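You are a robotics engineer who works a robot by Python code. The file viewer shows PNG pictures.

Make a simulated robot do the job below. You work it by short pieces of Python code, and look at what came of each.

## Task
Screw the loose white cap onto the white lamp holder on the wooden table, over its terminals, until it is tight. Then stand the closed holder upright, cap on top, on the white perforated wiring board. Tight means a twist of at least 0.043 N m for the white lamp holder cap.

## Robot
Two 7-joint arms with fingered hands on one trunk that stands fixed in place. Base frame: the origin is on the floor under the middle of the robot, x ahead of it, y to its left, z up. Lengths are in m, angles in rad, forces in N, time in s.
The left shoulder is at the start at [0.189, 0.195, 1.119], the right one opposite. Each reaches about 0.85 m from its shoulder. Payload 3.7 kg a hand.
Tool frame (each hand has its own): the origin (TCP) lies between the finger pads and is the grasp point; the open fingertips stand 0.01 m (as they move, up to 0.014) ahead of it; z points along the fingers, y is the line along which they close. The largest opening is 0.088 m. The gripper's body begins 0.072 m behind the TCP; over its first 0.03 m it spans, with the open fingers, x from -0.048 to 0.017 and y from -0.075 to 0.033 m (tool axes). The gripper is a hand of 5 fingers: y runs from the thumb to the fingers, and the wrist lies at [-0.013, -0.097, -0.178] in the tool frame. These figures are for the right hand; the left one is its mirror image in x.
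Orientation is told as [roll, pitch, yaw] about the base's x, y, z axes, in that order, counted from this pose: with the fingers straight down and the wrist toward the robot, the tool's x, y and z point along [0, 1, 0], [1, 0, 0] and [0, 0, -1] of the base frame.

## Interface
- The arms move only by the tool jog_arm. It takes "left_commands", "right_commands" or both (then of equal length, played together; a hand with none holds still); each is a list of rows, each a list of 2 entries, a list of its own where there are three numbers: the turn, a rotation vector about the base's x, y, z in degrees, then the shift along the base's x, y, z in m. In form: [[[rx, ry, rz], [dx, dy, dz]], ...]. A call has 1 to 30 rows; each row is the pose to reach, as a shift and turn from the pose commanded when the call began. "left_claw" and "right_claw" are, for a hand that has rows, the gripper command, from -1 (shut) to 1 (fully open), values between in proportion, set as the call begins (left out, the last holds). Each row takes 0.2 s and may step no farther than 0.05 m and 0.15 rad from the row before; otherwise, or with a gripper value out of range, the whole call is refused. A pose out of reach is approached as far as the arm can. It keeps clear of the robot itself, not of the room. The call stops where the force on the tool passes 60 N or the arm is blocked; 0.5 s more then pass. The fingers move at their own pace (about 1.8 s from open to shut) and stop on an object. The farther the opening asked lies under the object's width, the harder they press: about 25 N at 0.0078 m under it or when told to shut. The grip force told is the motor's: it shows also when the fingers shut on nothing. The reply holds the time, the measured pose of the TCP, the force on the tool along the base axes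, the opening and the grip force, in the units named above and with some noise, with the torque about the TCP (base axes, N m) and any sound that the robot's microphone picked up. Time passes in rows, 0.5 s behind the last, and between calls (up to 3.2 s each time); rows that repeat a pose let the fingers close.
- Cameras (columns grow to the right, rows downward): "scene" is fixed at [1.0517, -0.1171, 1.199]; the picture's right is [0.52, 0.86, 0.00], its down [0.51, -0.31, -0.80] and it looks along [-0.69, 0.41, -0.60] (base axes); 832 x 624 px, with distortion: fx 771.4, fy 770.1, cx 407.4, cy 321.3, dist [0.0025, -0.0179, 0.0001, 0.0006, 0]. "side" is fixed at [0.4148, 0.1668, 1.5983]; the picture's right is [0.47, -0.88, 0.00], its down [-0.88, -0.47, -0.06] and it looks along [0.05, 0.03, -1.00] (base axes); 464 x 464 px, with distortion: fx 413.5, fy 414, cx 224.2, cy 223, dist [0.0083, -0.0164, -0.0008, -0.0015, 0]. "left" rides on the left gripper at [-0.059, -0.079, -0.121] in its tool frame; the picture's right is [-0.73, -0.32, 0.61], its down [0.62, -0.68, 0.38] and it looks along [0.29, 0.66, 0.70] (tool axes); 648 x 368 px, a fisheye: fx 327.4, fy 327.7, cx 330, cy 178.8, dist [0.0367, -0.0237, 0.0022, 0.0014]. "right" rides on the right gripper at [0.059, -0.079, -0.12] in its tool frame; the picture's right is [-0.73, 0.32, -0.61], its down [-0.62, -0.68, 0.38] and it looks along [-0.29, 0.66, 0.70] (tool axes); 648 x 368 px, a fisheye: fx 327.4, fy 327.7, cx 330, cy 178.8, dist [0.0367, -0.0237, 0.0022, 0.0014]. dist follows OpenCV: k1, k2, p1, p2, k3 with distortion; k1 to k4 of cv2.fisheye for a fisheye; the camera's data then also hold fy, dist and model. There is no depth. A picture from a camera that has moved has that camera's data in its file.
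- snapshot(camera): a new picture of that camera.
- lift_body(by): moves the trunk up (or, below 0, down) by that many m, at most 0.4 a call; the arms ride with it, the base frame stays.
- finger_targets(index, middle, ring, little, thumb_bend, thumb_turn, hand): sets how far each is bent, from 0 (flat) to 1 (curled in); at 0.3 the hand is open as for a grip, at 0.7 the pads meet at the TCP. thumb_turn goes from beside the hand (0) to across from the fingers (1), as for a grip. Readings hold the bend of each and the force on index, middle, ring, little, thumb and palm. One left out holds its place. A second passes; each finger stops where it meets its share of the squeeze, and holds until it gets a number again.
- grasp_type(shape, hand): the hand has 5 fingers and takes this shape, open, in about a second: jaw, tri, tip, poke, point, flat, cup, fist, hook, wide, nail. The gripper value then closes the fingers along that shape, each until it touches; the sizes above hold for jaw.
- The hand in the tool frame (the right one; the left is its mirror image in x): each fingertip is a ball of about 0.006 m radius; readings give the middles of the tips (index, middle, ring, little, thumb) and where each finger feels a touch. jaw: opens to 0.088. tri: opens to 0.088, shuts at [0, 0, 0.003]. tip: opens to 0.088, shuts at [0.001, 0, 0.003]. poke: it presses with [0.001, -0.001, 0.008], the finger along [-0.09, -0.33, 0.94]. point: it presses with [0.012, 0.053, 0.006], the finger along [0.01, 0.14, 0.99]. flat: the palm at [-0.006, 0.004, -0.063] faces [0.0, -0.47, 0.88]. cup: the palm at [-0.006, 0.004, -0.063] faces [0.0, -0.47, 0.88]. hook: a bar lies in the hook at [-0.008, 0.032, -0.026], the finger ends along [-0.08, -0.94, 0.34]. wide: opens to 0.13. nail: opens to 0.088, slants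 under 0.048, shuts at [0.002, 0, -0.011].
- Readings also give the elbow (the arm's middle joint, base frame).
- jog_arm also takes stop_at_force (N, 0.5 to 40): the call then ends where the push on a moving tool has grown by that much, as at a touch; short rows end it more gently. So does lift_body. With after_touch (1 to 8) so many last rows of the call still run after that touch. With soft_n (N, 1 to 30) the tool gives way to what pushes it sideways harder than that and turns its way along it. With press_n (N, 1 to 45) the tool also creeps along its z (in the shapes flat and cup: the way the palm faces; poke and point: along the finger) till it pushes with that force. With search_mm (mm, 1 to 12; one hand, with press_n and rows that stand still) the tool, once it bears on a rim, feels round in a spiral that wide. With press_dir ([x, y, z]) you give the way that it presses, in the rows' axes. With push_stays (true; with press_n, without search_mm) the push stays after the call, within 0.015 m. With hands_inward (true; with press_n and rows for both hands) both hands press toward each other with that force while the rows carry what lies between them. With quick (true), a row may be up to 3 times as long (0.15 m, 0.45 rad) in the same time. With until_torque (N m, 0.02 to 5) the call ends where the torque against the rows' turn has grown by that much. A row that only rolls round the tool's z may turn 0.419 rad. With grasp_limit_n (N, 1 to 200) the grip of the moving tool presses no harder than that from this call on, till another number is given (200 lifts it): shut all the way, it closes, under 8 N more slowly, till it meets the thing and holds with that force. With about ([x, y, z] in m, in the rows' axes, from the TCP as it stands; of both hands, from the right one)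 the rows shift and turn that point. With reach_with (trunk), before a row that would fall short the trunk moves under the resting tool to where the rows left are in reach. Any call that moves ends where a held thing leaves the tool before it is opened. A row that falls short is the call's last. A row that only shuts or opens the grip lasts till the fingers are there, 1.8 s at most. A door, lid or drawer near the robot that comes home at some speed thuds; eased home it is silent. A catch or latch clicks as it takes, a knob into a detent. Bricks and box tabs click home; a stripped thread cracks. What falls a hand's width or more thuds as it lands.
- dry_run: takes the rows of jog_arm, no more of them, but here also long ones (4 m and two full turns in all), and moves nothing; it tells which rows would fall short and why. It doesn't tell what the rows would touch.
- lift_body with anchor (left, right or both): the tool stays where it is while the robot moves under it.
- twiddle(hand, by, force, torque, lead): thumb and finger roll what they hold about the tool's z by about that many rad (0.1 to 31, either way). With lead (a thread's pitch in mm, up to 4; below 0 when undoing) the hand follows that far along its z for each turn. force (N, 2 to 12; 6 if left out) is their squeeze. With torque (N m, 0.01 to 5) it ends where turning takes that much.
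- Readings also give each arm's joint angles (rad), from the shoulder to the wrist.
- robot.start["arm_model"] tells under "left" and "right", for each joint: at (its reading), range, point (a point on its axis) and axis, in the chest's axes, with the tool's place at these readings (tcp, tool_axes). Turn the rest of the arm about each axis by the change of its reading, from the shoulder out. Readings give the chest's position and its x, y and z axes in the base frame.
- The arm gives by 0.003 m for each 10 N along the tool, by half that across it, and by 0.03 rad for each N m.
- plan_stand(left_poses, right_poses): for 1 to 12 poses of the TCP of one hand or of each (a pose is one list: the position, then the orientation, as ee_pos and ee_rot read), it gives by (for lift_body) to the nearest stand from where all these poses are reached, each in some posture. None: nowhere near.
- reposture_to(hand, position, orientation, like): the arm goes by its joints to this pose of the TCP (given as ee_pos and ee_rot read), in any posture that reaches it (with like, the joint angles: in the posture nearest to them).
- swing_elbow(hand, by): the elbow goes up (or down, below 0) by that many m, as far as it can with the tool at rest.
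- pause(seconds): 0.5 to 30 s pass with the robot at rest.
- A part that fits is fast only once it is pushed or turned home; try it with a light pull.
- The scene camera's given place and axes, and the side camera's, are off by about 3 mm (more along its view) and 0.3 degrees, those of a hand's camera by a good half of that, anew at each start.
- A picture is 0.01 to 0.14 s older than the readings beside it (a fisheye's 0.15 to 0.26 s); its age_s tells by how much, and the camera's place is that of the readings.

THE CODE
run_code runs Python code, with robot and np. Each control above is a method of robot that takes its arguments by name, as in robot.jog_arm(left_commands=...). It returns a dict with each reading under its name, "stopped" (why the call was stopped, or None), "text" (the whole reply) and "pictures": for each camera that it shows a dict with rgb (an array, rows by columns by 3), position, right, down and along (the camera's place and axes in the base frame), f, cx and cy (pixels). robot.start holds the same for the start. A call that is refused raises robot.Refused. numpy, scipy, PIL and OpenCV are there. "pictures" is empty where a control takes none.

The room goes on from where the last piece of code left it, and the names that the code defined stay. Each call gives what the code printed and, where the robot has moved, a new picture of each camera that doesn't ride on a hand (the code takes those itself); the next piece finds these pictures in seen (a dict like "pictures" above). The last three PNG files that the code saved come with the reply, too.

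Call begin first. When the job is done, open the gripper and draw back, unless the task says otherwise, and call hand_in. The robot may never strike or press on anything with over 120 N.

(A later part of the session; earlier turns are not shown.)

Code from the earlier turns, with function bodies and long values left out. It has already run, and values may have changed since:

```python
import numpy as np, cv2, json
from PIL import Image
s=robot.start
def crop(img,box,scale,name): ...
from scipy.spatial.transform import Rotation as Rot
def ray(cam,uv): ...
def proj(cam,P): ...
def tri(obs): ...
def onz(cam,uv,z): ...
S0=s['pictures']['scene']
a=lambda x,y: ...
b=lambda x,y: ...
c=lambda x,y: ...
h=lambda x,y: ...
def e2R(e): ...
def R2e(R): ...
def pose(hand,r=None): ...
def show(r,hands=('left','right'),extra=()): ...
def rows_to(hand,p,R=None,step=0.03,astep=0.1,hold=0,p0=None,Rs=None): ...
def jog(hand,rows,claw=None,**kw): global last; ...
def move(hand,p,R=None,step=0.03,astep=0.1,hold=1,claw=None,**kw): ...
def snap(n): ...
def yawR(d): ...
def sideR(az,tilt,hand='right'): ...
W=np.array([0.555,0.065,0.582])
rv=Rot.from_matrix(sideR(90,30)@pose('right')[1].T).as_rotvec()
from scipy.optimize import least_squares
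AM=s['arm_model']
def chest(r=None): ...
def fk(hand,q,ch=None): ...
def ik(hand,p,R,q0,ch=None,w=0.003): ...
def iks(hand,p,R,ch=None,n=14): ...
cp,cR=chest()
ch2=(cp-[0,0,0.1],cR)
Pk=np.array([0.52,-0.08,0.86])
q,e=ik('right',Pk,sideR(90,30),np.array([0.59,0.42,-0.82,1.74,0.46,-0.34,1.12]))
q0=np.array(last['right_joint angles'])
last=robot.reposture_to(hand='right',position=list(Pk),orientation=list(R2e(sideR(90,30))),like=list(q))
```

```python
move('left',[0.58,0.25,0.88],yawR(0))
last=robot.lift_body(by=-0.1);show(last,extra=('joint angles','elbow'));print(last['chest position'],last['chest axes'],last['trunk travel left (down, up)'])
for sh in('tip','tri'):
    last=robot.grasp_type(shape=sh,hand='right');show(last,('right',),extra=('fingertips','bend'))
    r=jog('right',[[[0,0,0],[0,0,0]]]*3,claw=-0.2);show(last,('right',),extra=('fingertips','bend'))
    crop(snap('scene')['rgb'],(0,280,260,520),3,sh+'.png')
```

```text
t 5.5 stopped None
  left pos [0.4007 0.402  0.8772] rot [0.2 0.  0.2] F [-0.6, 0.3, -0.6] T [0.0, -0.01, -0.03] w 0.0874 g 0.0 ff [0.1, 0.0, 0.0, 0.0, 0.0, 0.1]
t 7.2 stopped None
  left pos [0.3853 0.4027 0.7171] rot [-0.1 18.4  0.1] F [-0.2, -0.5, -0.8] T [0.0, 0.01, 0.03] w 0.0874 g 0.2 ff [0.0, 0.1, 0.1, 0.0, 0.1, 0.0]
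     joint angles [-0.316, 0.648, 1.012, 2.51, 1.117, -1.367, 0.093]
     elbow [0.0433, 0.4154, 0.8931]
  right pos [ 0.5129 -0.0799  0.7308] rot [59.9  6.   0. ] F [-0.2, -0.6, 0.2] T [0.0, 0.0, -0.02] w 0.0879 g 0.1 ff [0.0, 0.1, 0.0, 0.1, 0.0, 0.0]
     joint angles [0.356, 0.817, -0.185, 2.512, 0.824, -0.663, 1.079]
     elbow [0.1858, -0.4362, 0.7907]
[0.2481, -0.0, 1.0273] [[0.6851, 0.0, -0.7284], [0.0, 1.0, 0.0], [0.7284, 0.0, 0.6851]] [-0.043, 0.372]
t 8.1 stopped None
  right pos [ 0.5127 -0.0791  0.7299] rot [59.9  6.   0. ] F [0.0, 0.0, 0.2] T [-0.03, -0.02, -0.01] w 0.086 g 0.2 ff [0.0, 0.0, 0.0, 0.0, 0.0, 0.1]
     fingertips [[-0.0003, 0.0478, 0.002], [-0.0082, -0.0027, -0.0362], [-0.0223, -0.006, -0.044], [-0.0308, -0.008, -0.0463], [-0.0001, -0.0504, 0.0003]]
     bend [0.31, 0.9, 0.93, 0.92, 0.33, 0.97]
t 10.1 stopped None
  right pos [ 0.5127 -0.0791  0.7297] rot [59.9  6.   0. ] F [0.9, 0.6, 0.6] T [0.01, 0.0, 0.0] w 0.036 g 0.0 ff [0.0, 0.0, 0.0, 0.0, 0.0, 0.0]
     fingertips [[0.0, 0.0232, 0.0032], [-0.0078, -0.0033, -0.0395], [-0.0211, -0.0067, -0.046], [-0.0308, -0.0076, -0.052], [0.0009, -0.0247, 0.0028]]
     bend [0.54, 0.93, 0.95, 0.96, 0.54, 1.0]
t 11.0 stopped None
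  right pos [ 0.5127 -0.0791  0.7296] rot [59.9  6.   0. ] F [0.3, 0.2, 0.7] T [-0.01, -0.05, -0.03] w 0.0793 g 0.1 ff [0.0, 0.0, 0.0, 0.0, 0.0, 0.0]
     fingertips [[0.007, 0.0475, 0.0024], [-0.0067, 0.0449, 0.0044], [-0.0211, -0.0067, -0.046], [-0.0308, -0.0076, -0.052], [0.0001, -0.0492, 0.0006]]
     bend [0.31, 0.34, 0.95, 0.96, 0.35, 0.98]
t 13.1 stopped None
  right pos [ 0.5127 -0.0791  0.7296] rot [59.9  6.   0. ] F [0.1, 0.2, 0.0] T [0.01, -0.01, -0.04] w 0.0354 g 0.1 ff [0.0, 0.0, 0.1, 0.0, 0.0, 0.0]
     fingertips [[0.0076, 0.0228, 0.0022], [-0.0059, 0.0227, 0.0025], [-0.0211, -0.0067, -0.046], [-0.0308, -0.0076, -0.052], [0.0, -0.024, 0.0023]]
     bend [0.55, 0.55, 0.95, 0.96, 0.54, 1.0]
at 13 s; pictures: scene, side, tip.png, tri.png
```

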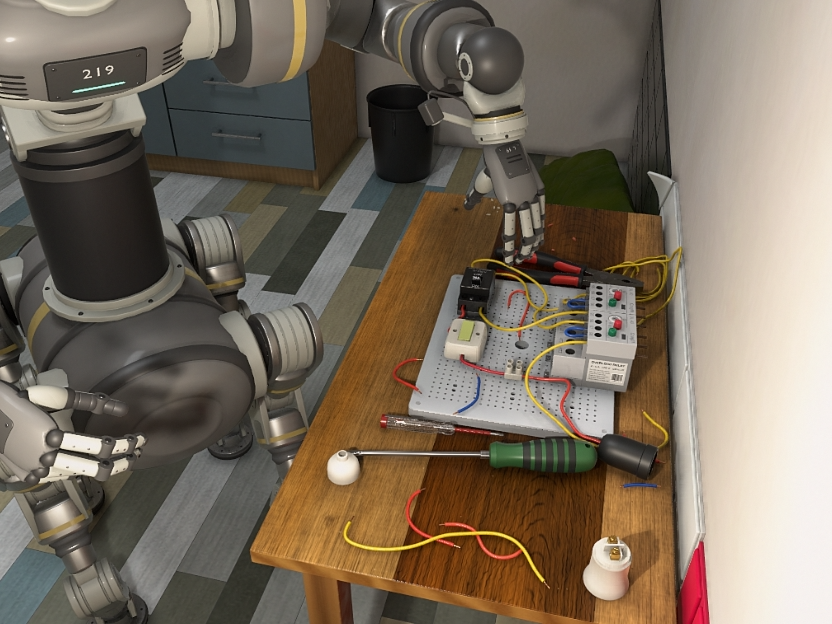

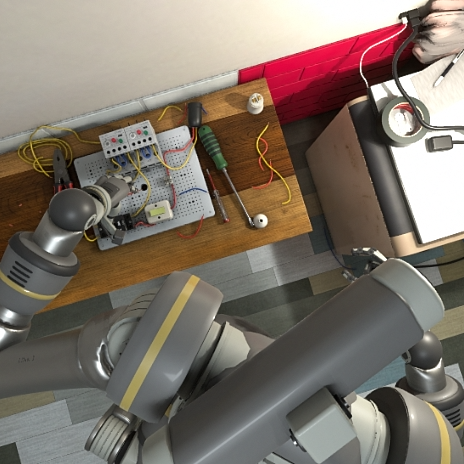

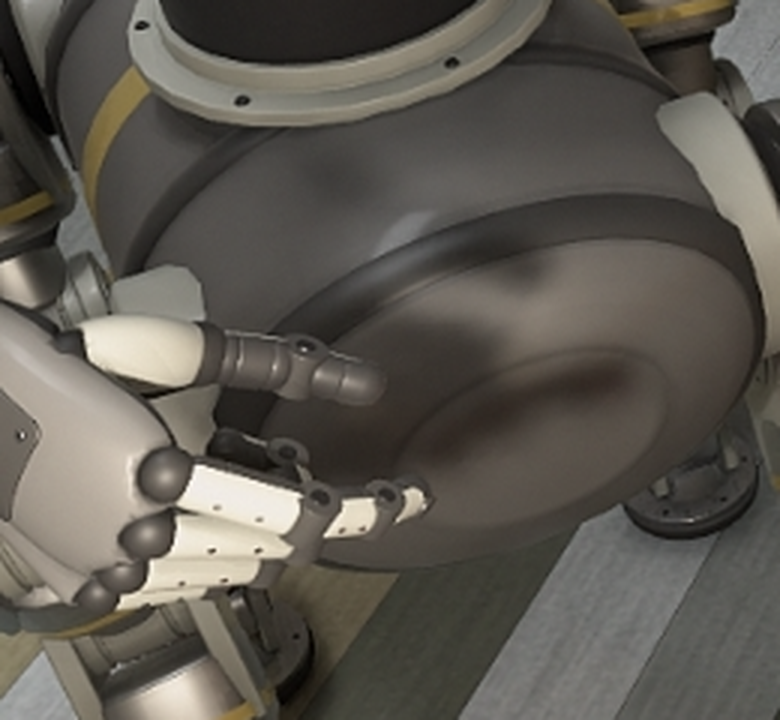

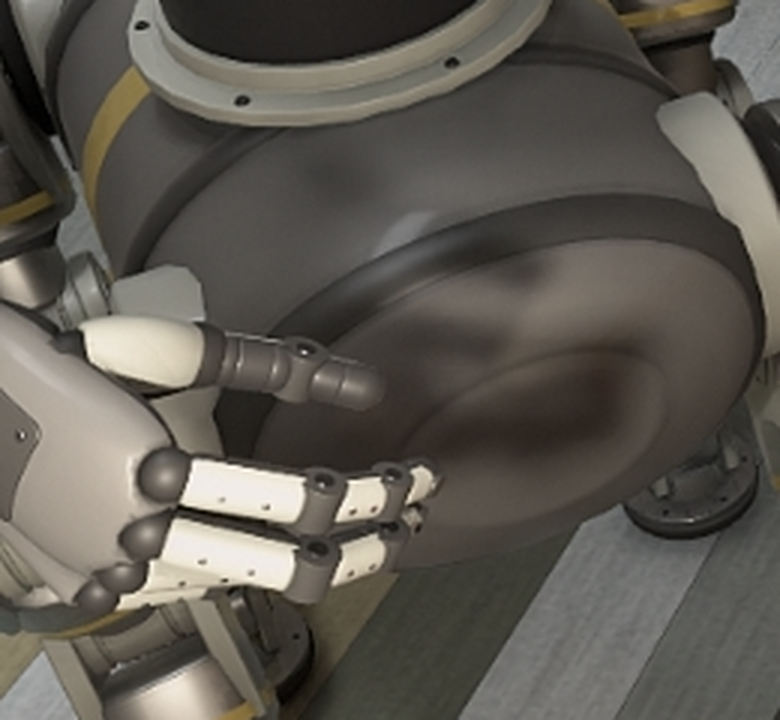

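```python
print(last['text'][:300])
for tgt in ([0.58,0.25,0.78],[0.45,0.40,0.76],[0.55,0.40,0.78]):
    print(tgt,robot.dry_run(left_commands=rows_to('left',tgt,yawR(0)))['text'])
for q in iks('left',[0.58,0.25,0.78],yawR(0)): print('  ',q.round(2),'elbow',fk('left',q)[2][3],'wrist',fk('left',q)[2][5])
```

```text
t: 13.1
left_ee_pos: [0.3853, 0.4032, 0.716]
left_ee_rot: [-0.003, 0.323, 0.001]
left_force: [0.8, -0.2, -0.1]
left_mean force: [0.06, -0.13, -0.13]
left_ft_torque: [-0.01, -0.02, -0.04]
left_width: 0.0874
left_grasp_force: 0.1
left_shape: jaw
left_bend: [0.3, 0.3, 0.3, 0.3, 0.3, 0.97]
left_finger f
[0.58, 0.25, 0.78] left hand would fall short: row 1, 2, 3, 4, 5, 6, 7, 8, 9 (row 1: joint 4 at its end (1 is at the shoulder); short by 0.025 m and 0.035 rad; the last pose is in reach with the trunk moved by 0.05 m; with reach_with the robot looks for a place from which the rows are in reach)
left fingertips at the last pose, as now bent (base frame): [[0.63, 0.244, 0.778], [0.631, 0.258, 0.777], [0.631, 0.272, 0.78], [0.629, 0.285, 0.796], [0.531, 0.25, 0.779]]
[0.45, 0.4, 0.76] left hand would fall short: row 1, 2, 3, 4 (row 1: joint 4 at its end (1 is at the shoulder); short by 0.01 m and 0.035 rad; the last pose is in reach with the trunk moved by 0.05 m; with reach_with the robot looks for a place from which the rows are in reach)
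left fingertips at the last pose, as now bent (base frame): [[0.5, 0.394, 0.758], [0.501, 0.408, 0.757], [0.501, 0.422, 0.76], [0.499, 0.435, 0.776], [0.401, 0.4, 0.759]]
[0.55, 0.4, 0.78] every row is in reach
left fingertips at the last pose, as now bent (base frame): [[0.6, 0.394, 0.778], [0.601, 0.408, 0.777], [0.601, 0.422, 0.78], [0.599, 0.435, 0.796], [0.501, 0.4, 0.779]]
at 13 s; pictures: scene, side
```

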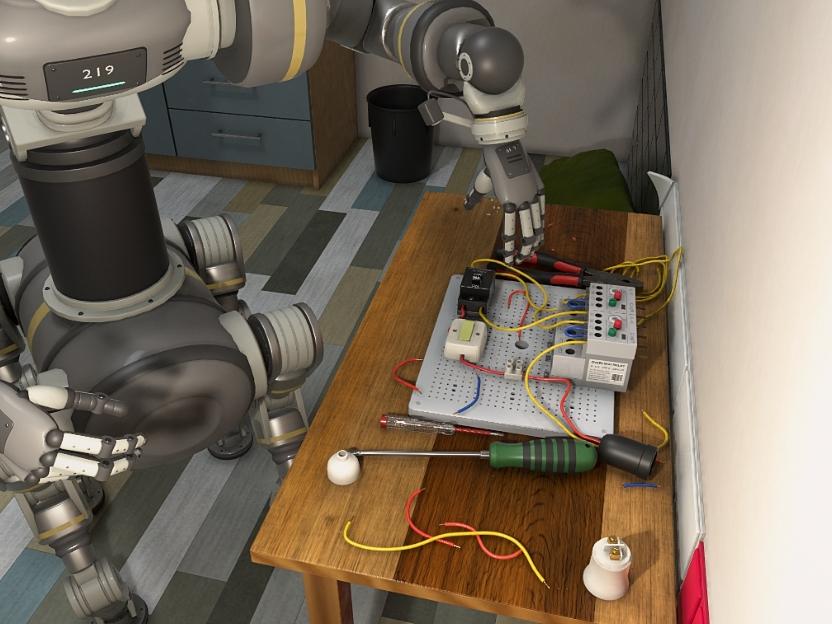

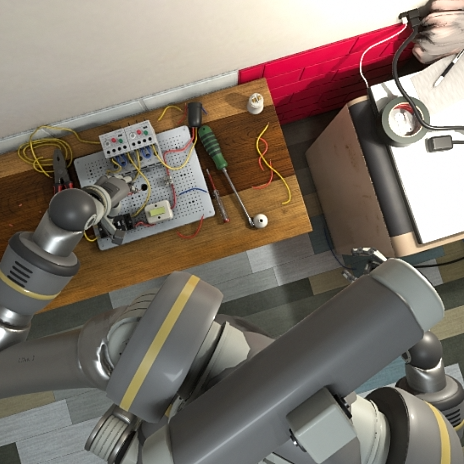

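```python
def move(hand,p,R=None,step=0.03,astep=0.1,hold=1,claw=None,check=True,**kw):
    rows=rows_to(hand,p,R,step,astep,hold)
    assert len(rows)<=30,len(rows)
    if check:
        t=robot.dry_run(**{hand+'_commands':rows})['text']
        if 'every row is in reach' not in t: raise RuntimeError(t)
    r=jog(hand,rows,claw,**kw); show(r,(hand,))
    if np.linalg.norm(pose(hand)[0]-p)>0.004 and not kw: print('!! SHORT',r['text'][-300:])
    return r
move('left',[0.55,0.385,0.76],yawR(0))
move('left',[0.62,0.30,0.73],yawR(0))
move('left',[0.68,0.25,0.68],yawR(0))
last=robot.grasp_type(shape='tri',hand='left');show(last,('left',),extra=('fingertips','joint angles','elbow'))
L1=snap('left');Image.fromarray(L1['rgb']).resize((1296,736),Image.LANCZOS).save('a.png')
```

```text
t 14.7 stopped None
  left pos [0.5508 0.3854 0.7586] rot [-0.2  0.2 -0.3] F [0.2, 0.3, 0.5] T [-0.03, 0.0, 0.01] w 0.0879 g 0.0 ff [0.1, 0.1, 0.0, 0.0, 0.0, 0.1]
t 16.0 stopped None
  left pos [0.6189 0.2982 0.7327] rot [ 0.1 -0.3  0.2] F [0.4, 0.2, 0.5] T [0.02, -0.02, 0.01] w 0.0879 g 0.0 ff [0.0, 0.0, 0.1, 0.0, 0.0, 0.0]
t 17.4 stopped None
  left pos [0.6809 0.2512 0.6784] rot [ 0.1  0.  -0.2] F [0.0, 0.1, -0.8] T [0.02, -0.01, -0.01] w 0.0879 g 0.1 ff [0.1, 0.0, 0.1, 0.1, 0.0, 0.0]
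t 18.3 stopped None
  left pos [0.6806 0.2512 0.6785] rot [ 0.1 -0.1 -0.2] F [0.5, -0.5, -0.3] T [0.0, 0.02, 0.02] w 0.0865 g 0.0 ff [0.0, 0.1, 0.1, 0.1, 0.0, 0.0]
     fingertips [[-0.0072, 0.0489, 0.0019], [0.0071, 0.0499, 0.0028], [0.0208, -0.0058, -0.0421], [0.0301, -0.0073, -0.0478], [-0.0004, -0.0498, 0.0018]]
     joint angles [1.058, 0.901, -0.466, 2.122, 0.51, -1.292, 0.737]
     elbow [0.3398, 0.4476, 0.8057]
at 18 s; pictures: scene, side, a.png
```

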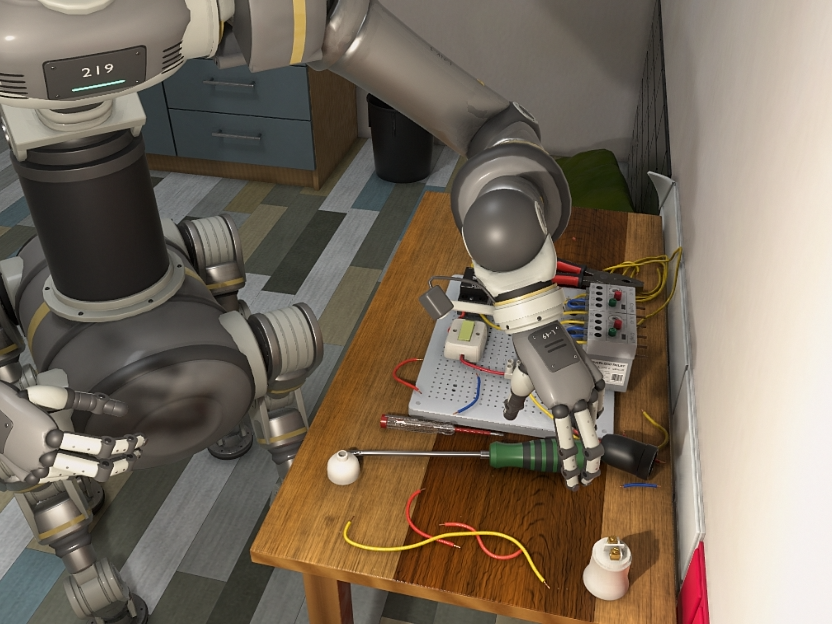

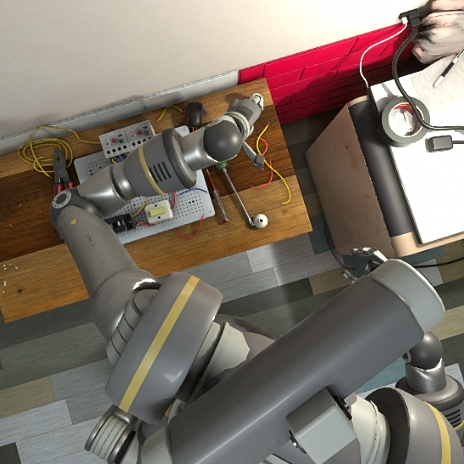

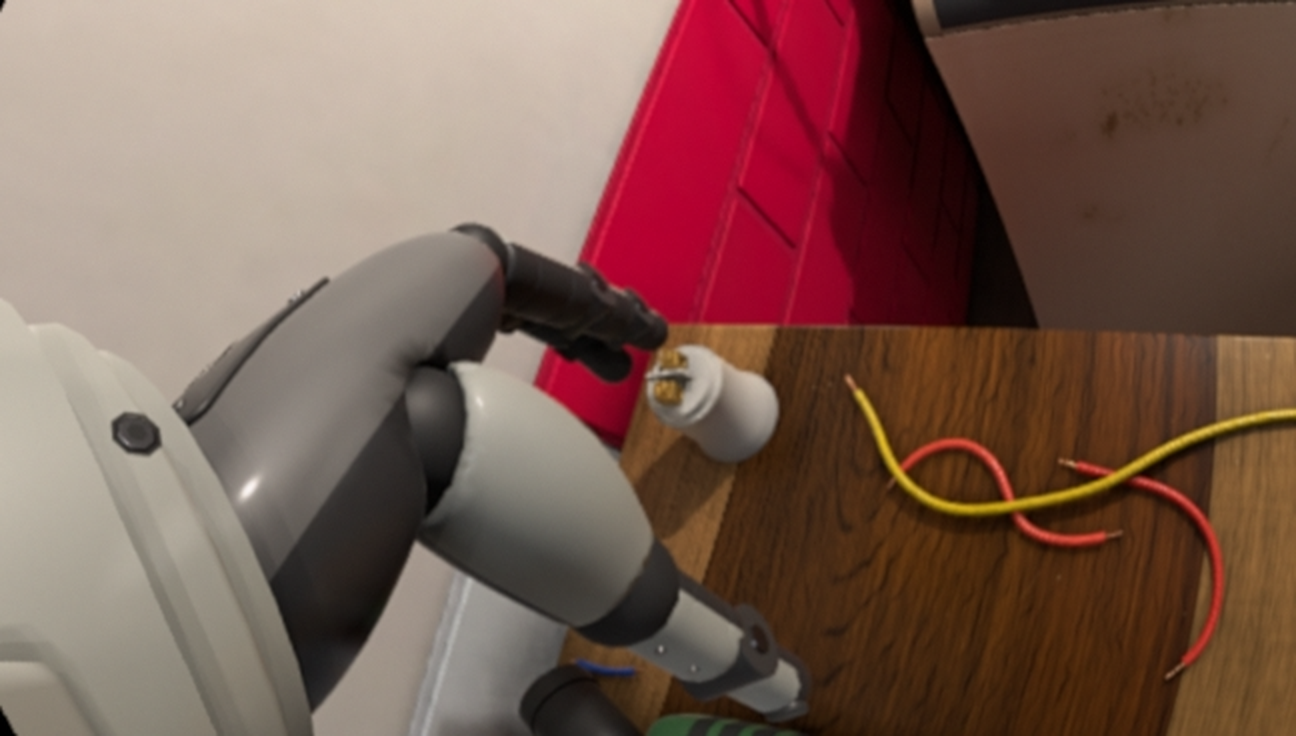

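```python
move('left',[0.745,0.285,0.655],yawR(0),claw=0.4,hold=5)
L2=snap('left');S2=snap('scene')
def zoom(cam,P,half,scale,name=None,marks=None,rot=0):
    u,v=proj(cam,P)[0];x0,y0=int(round(u-half)),int(round(v-half))
    im=np.array(Image.fromarray(cam['rgb']).crop((x0,y0,x0+2*half,y0+2*half)).resize((2*half*scale,)*2,Image.BICUBIC))
    if marks is not None:
        for (uu,vv) in proj(cam,marks): cv2.circle(im,(int(round((uu-x0+.5)*scale)),int(round((vv-y0+.5)*scale))),1,(0,255,0),-1)
    if name: Image.fromarray(im).save(name)
    print('zoom origin',x0,y0,'scale',scale)
    return im,(lambda x,y:(x0+x/scale-.5,y0+y/scale-.5))
H=np.array([0.77,0.27,0.58])
_,f1=zoom(L2,H,64,8,'a.png');_,f2=zoom(S0,H,50,10,'b.png');_,f3=zoom(S0,[0.5156,0.121,0.568],32,16,'c.png')
```

```text
t 20.0 stopped None
  left pos [0.746  0.2856 0.6532] rot [ 0.1 -0.1 -0.2] F [0.3, -0.2, 0.3] T [0.0, 0.04, -0.02] w 0.0611 g 0.1 ff [0.0, 0.0, 0.0, 0.1, 0.1, 0.0]
zoom origin 345 161 scale 8
zoom origin 556 516 scale 10
zoom origin 309 431 scale 16
at 20 s; pictures: scene, side, a.png, b.png, c.png
```

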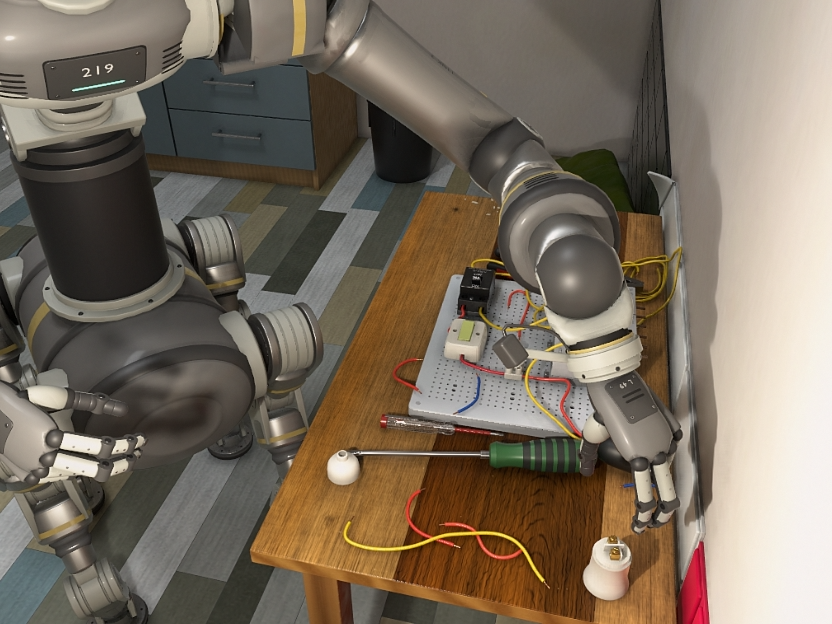

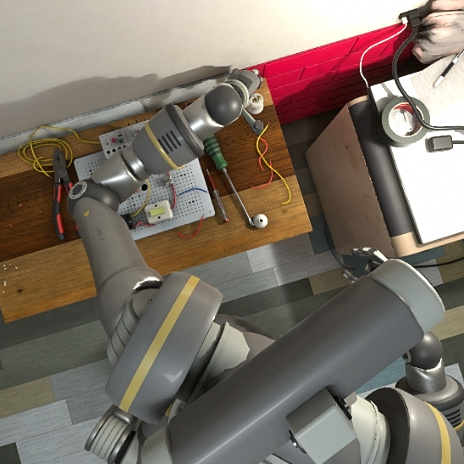

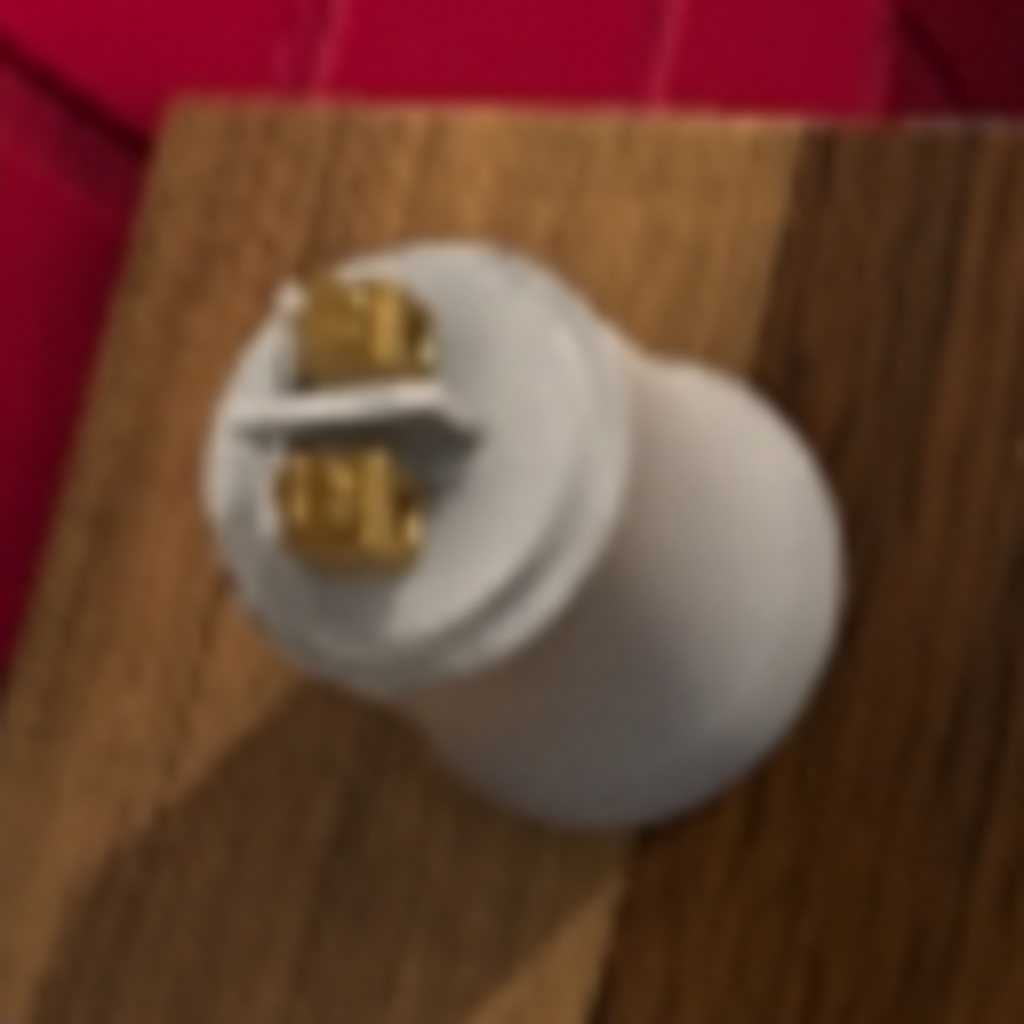

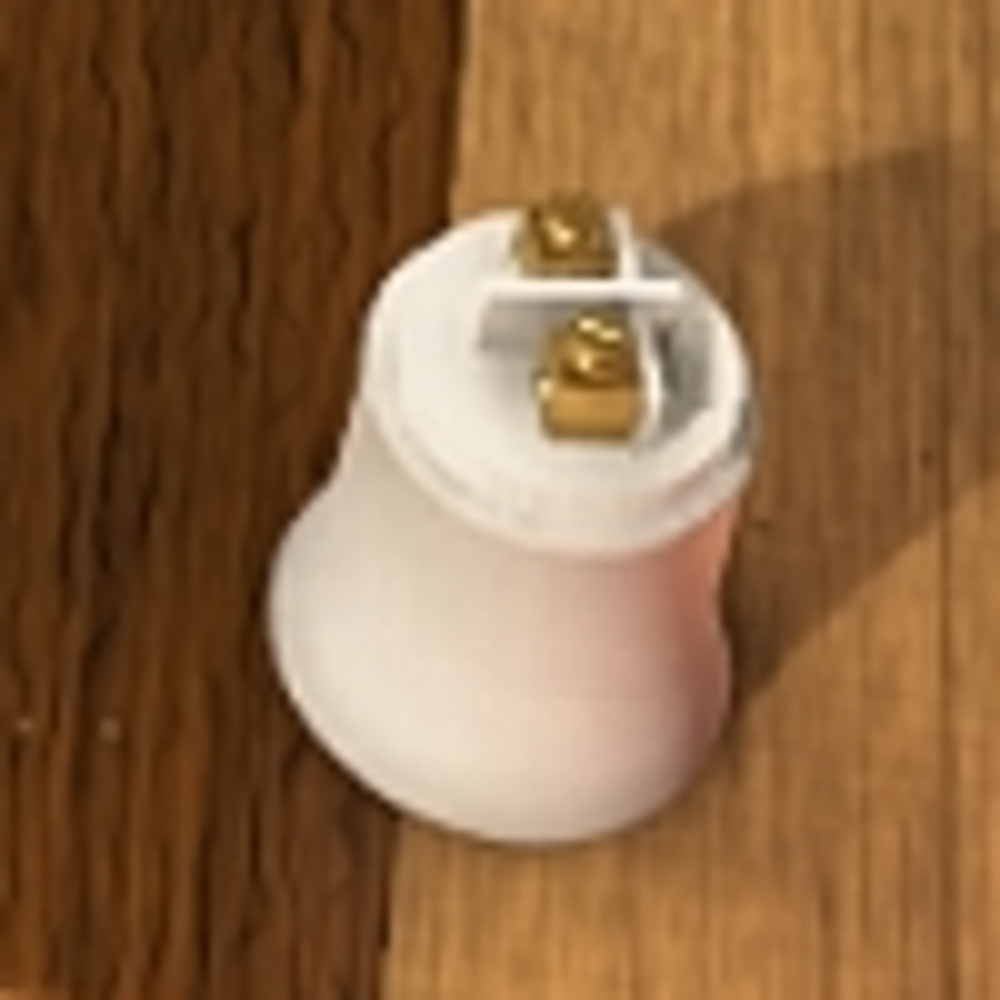

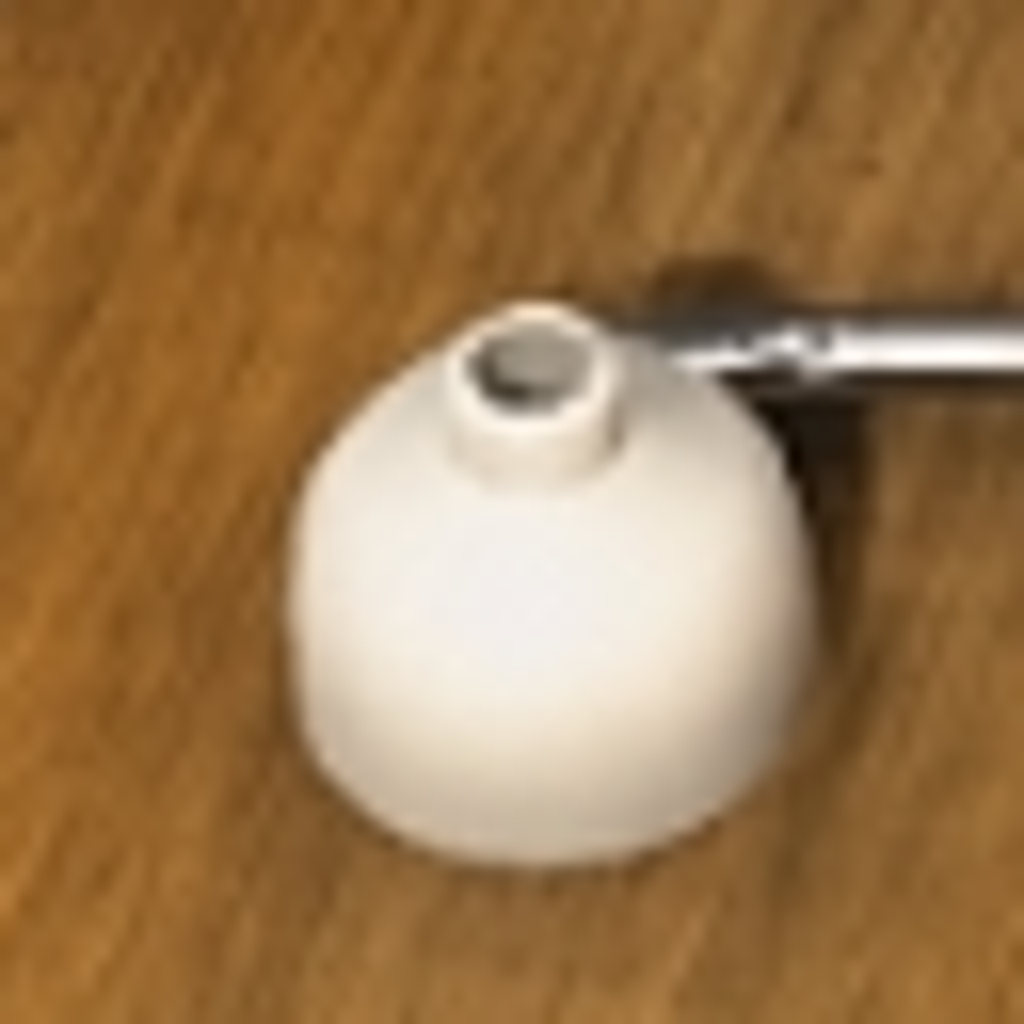

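```python
def circ_res(cam,uvs,c,z,r):
    return np.array([np.linalg.norm(onz(cam,uv,z)[:2]-c)-r for uv in uvs])
def fitc(cam,uvs,z,r=None):
    P=np.array([onz(cam,uv,z)[:2] for uv in uvs])
    if r is None:
        o=least_squares(lambda x:np.linalg.norm(P-x[:2],axis=1)-x[2],np.r_[P.mean(0),0.018])
    else: o=least_squares(lambda x:np.linalg.norm(P-x[:2],axis=1)-r,P.mean(0))
    return o.x,np.std(o.fun).round(5)
Lb=[f1(*p) for p in [(700,368),(770,408),(820,475),(845,570),(830,660),(785,740),(720,795),(650,825),(580,829),(510,805),(450,758)]]
Ls=[f1(*p) for p in [(620,350),(632,430),(615,520),(560,610),(480,670),(400,692)]]
Lt=[f1(*p) for p in [(440,242),(380,255),(250,335),(210,430),(207,500),(520,275),(575,340),(585,430),(545,530),(460,610),(370,640),(280,610)]]
Sb=[f2(*p) for p in [(275,570),(270,610),(290,690),(350,765),(440,825),(540,845),(630,825),(700,765),(728,690)]]
Ss=[f2(*p) for p in [(362,400),(400,470),(470,525),(560,552),(650,548),(720,505),(750,450)]]
St=[f2(*p) for p in [(385,280),(440,232),(510,210),(680,260),(735,340),(390,350),(440,440),(560,490),(670,470),(730,410)]]
for z in (0.551,0.555,0.559): print('base',z,fitc(L2,Lb,z),fitc(S0,Sb,z))
for z in (0.595,0.6,0.605): print('shoulder',z,fitc(L2,Ls,z),fitc(S0,Ss,z))
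for z in (0.6,0.605,0.61): print('top',z,fitc(L2,Lt,z),fitc(S0,St,z))
print('rib end',tri([(L2,f1(440,395)),(S0,f2(485,290))]),tri([(L2,f1(235,415)),(S0,f2(682,290))]))
Sc=[f3(*p) for p in [(300,690),(340,775),(420,838),(540,868),(660,850),(750,790),(805,700)]]
for z in (0.553,0.556): print('cap base',z,fitc(S0,Sc,z))
for z in (0.58,0.583,0.586): print(onz(S0,f3(532,367),z))
```

```text
base 0.551 (array([0.772 , 0.2718, 0.0225]), np.float64(0.00018)) (array([0.7683, 0.2766, 0.0216]), np.float64(0.0002))
base 0.555 (array([0.7701, 0.271 , 0.0221]), np.float64(0.00018)) (array([0.77  , 0.2742, 0.0214]), np.float64(0.00019))
base 0.559 (array([0.7682, 0.2702, 0.0217]), np.float64(0.00018)) (array([0.7718, 0.2718, 0.0213]), np.float64(0.00019))
shoulder 0.595 (array([0.7718, 0.2716, 0.0194]), np.float64(3e-05)) (array([0.7696, 0.2732, 0.018 ]), np.float64(0.00011))
shoulder 0.6 (array([0.7689, 0.2703, 0.0188]), np.float64(3e-05)) (array([0.7719, 0.27  , 0.0179]), np.float64(0.00011))
shoulder 0.605 (array([0.7659, 0.2691, 0.0183]), np.float64(3e-05)) (array([0.7743, 0.2667, 0.0177]), np.float64(0.00011))
top 0.6 (array([0.7716, 0.271 , 0.0165]), np.float64(0.00039)) (array([0.7688, 0.2738, 0.016 ]), np.float64(0.00048))
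top 0.605 (array([0.7686, 0.2697, 0.0161]), np.float64(0.00037)) (array([0.7712, 0.2705, 0.0158]), np.float64(0.00047))
top 0.61 (array([0.7656, 0.2685, 0.0156]), np.float64(0.00036)) (array([0.7735, 0.2673, 0.0157]), np.float64(0.00047))
rib end (array([0.7656, 0.2642, 0.6109]), [0.0009311462150843921, 0.0009311462150844324]) (array([0.7753, 0.2789, 0.6115]), [0.0011900925842423572, 0.0011900925842423795])
cap base 0.553 (array([0.5172, 0.1222, 0.0175]), np.float64(0.00027))
cap base 0.556 (array([0.5196, 0.1211, 0.0174]), np.float64(0.00027))
[0.5141 0.1232 0.58  ]
[0.5167 0.1221 0.583 ]
[0.5193 0.1209 0.586 ]
at 20 s; pictures: none, as the robot has not moved
```

```python
def settle(hand,p,R=None,n=2,tol=0.0006,**kw):
    for i in range(n):
        pp,RR=pose(hand)
        ang=0 if R is None else np.linalg.norm(Rot.from_matrix(R@RR.T).as_rotvec())
        if np.linalg.norm(pp-p)<tol and ang<0.006: break
        jog(hand,rows_to(hand,p,R,hold=3),**kw)
    show(last,(hand,))
move('left',[0.77,0.271,0.635],yawR(15),step=0.01,hold=3,stop_at_force=5)
settle('left',[0.77,0.271,0.635],yawR(15))
move('left',[0.77,0.271,0.592],yawR(15),step=0.005,hold=3,stop_at_force=3)
L3=snap('left');S3=snap('scene')
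zoom(L3,H+[0,0,.01],100,5,'a.png');zoom(S3,H+[0,0,0.03],100,5,'b.png');
```

```text
t 22.1 stopped None
  left pos [0.7692 0.269  0.6384] rot [-0.1  0.  15.2] F [0.1, 0.0, -0.3] T [-0.02, 0.02, 0.05] w 0.0611 g 0.0 ff [0.1, 0.0, 0.0, 0.0, 0.0, 0.0]
t 23.9 stopped None
  left pos [0.7682 0.2721 0.6362] rot [ 0.2  0.2 14.9] F [-0.6, 1.0, 0.3] T [0.02, -0.01, -0.03] w 0.0611 g 0.1 ff [0.0, 0.0, 0.0, 0.1, 0.0, 0.1]
t 26.5 stopped None
  left pos [0.771  0.271  0.5893] rot [ 0.2  0.2 14.9] F [0.0, 0.6, 0.0] T [0.02, -0.04, -0.05] w 0.0611 g 0.1 ff [0.0, 0.0, 0.0, 0.0, 0.1, 0.1]
zoom origin 241 139 scale 5
zoom origin 511 446 scale 5
at 27 s; pictures: scene, side, a.png, b.png
```

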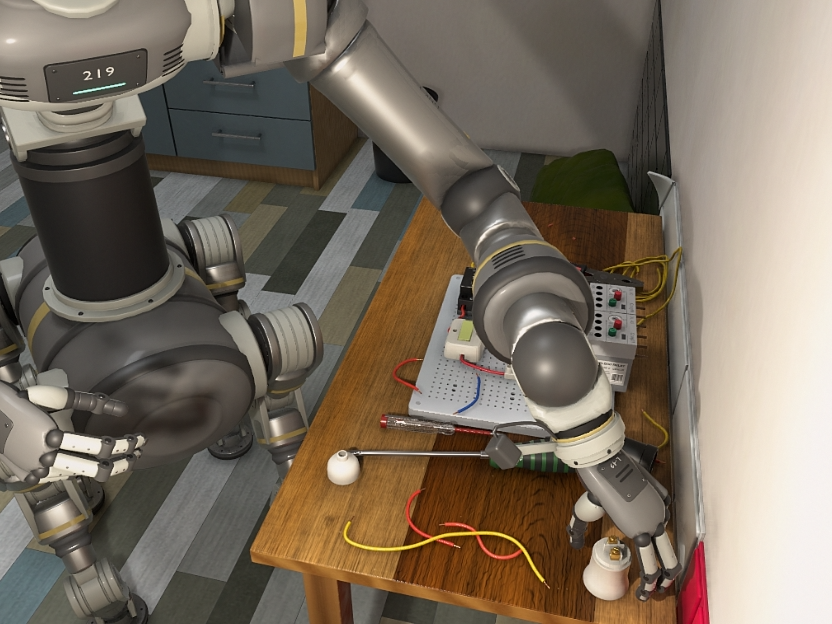

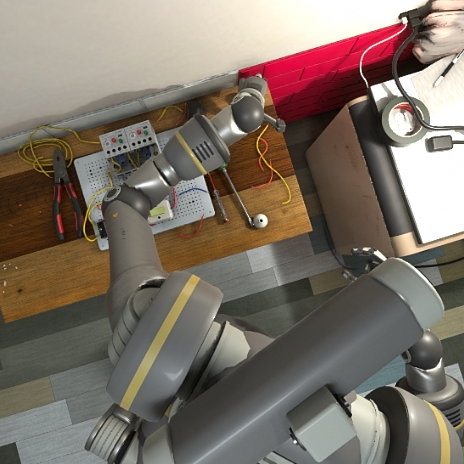

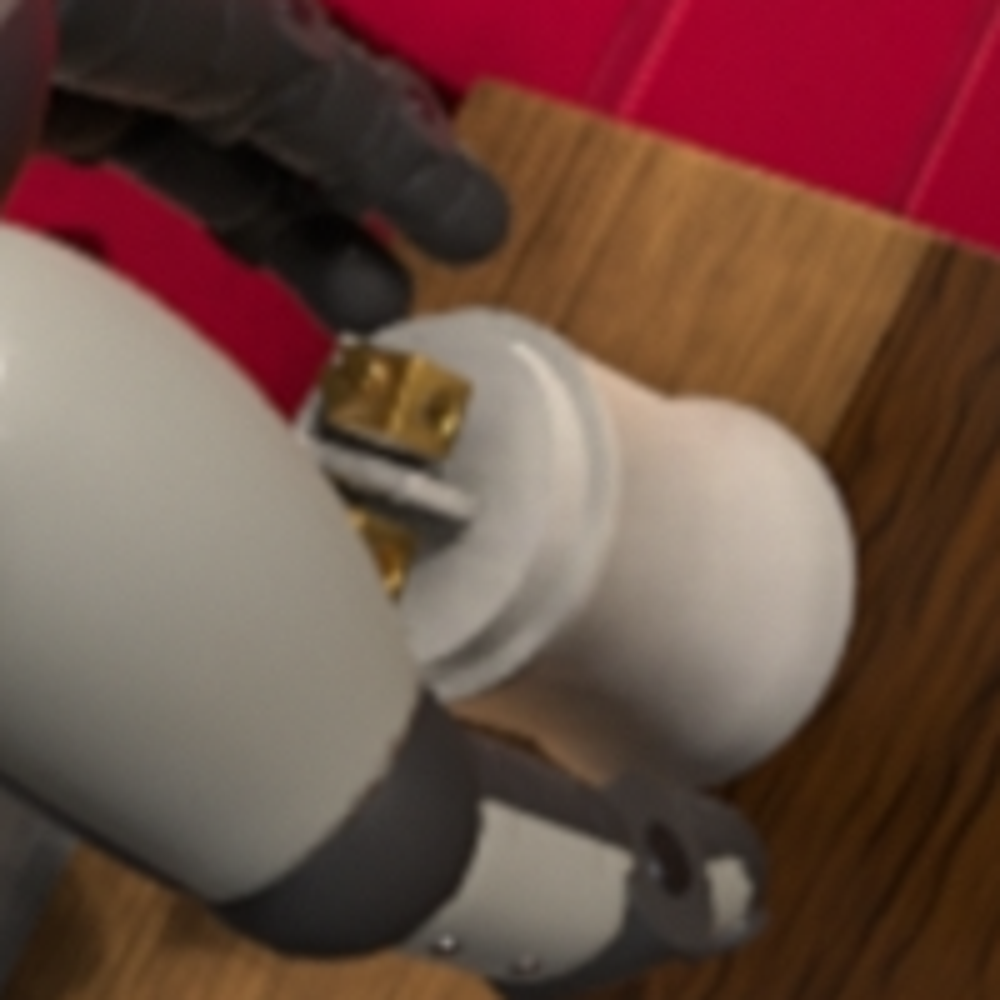

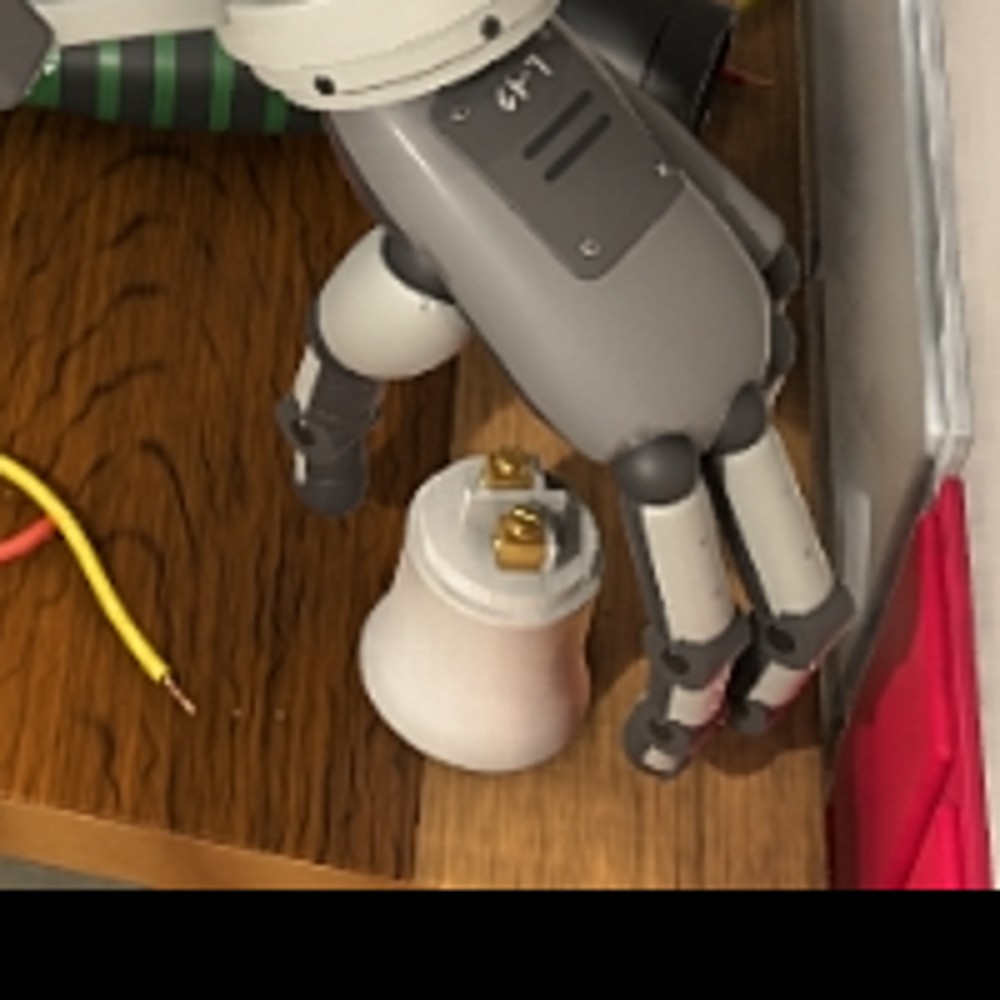

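```python
Z=[[0,0,0],[0,0,0]]
r=jog('left',[Z]*4,claw=-1,grasp_limit_n=10);show(r,('left',),extra=('fingertips','mean force'))
print([k for k in r.keys()])
print({k:r[k] for k in r if 'touch' in k})
zg_holder=r['left_ee_pos'][2]
L4=snap('left');S4=snap('scene')
zoom(L4,H+[0,0,.01],100,5,'a.png');zoom(S4,H+[0,0,0.03],100,5,'b.png');
```

```text
t 28.9 stopped None
  left pos [0.771  0.271  0.5891] rot [ 0.2  0.2 14.9] F [-0.1, 0.5, 0.6] T [0.0, 0.02, 0.02] w 0.029 g 10.3 ff [5.4, 4.8, 0.0, 0.0, 9.9, 0.0]
     fingertips [[-0.0083, 0.0191, 0.0027], [0.0074, 0.0195, 0.0037], [0.0197, -0.0063, -0.0525], [0.0302, -0.008, -0.0567], [0.0, -0.0221, 0.0022]]
     mean force [-0.03, 0.0, 0.11]
['stopped', 'text', 't', 'left_ee_pos', 'left_ee_rot', 'left_force', 'left_mean force', 'left_ft_torque', 'left_width', 'left_grasp_force', 'left_shape', 'left_bend', 'left_finger forces', 'left_fingertips', 'left_touch', 'left_joint angles', 'left_elbow', 'right_ee_pos', 'right_ee_rot', 'right_force', 'right_mean force', 'right_ft_torque', 'right_width', 'right_grasp_force', 'right_shape', 'right_bend', 'right_finger forces', 'right_fingertips', 'right_joint angles', 'right_elbow', "left joints allow a turn about the tool's z of", 'trunk travel left (down, up)', 'chest position', 'chest axes', 'pictures']
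{'left_touch': [[-0.0062, 0.0167, 0.0034], [0.0059, 0.0159, 0.0025], None, None, [-0.001, -0.0185, 0.0024]]}
zoom origin 241 139 scale 5
zoom origin 511 446 scale 5
at 29 s; pictures: scene, side, a.png, b.png
```

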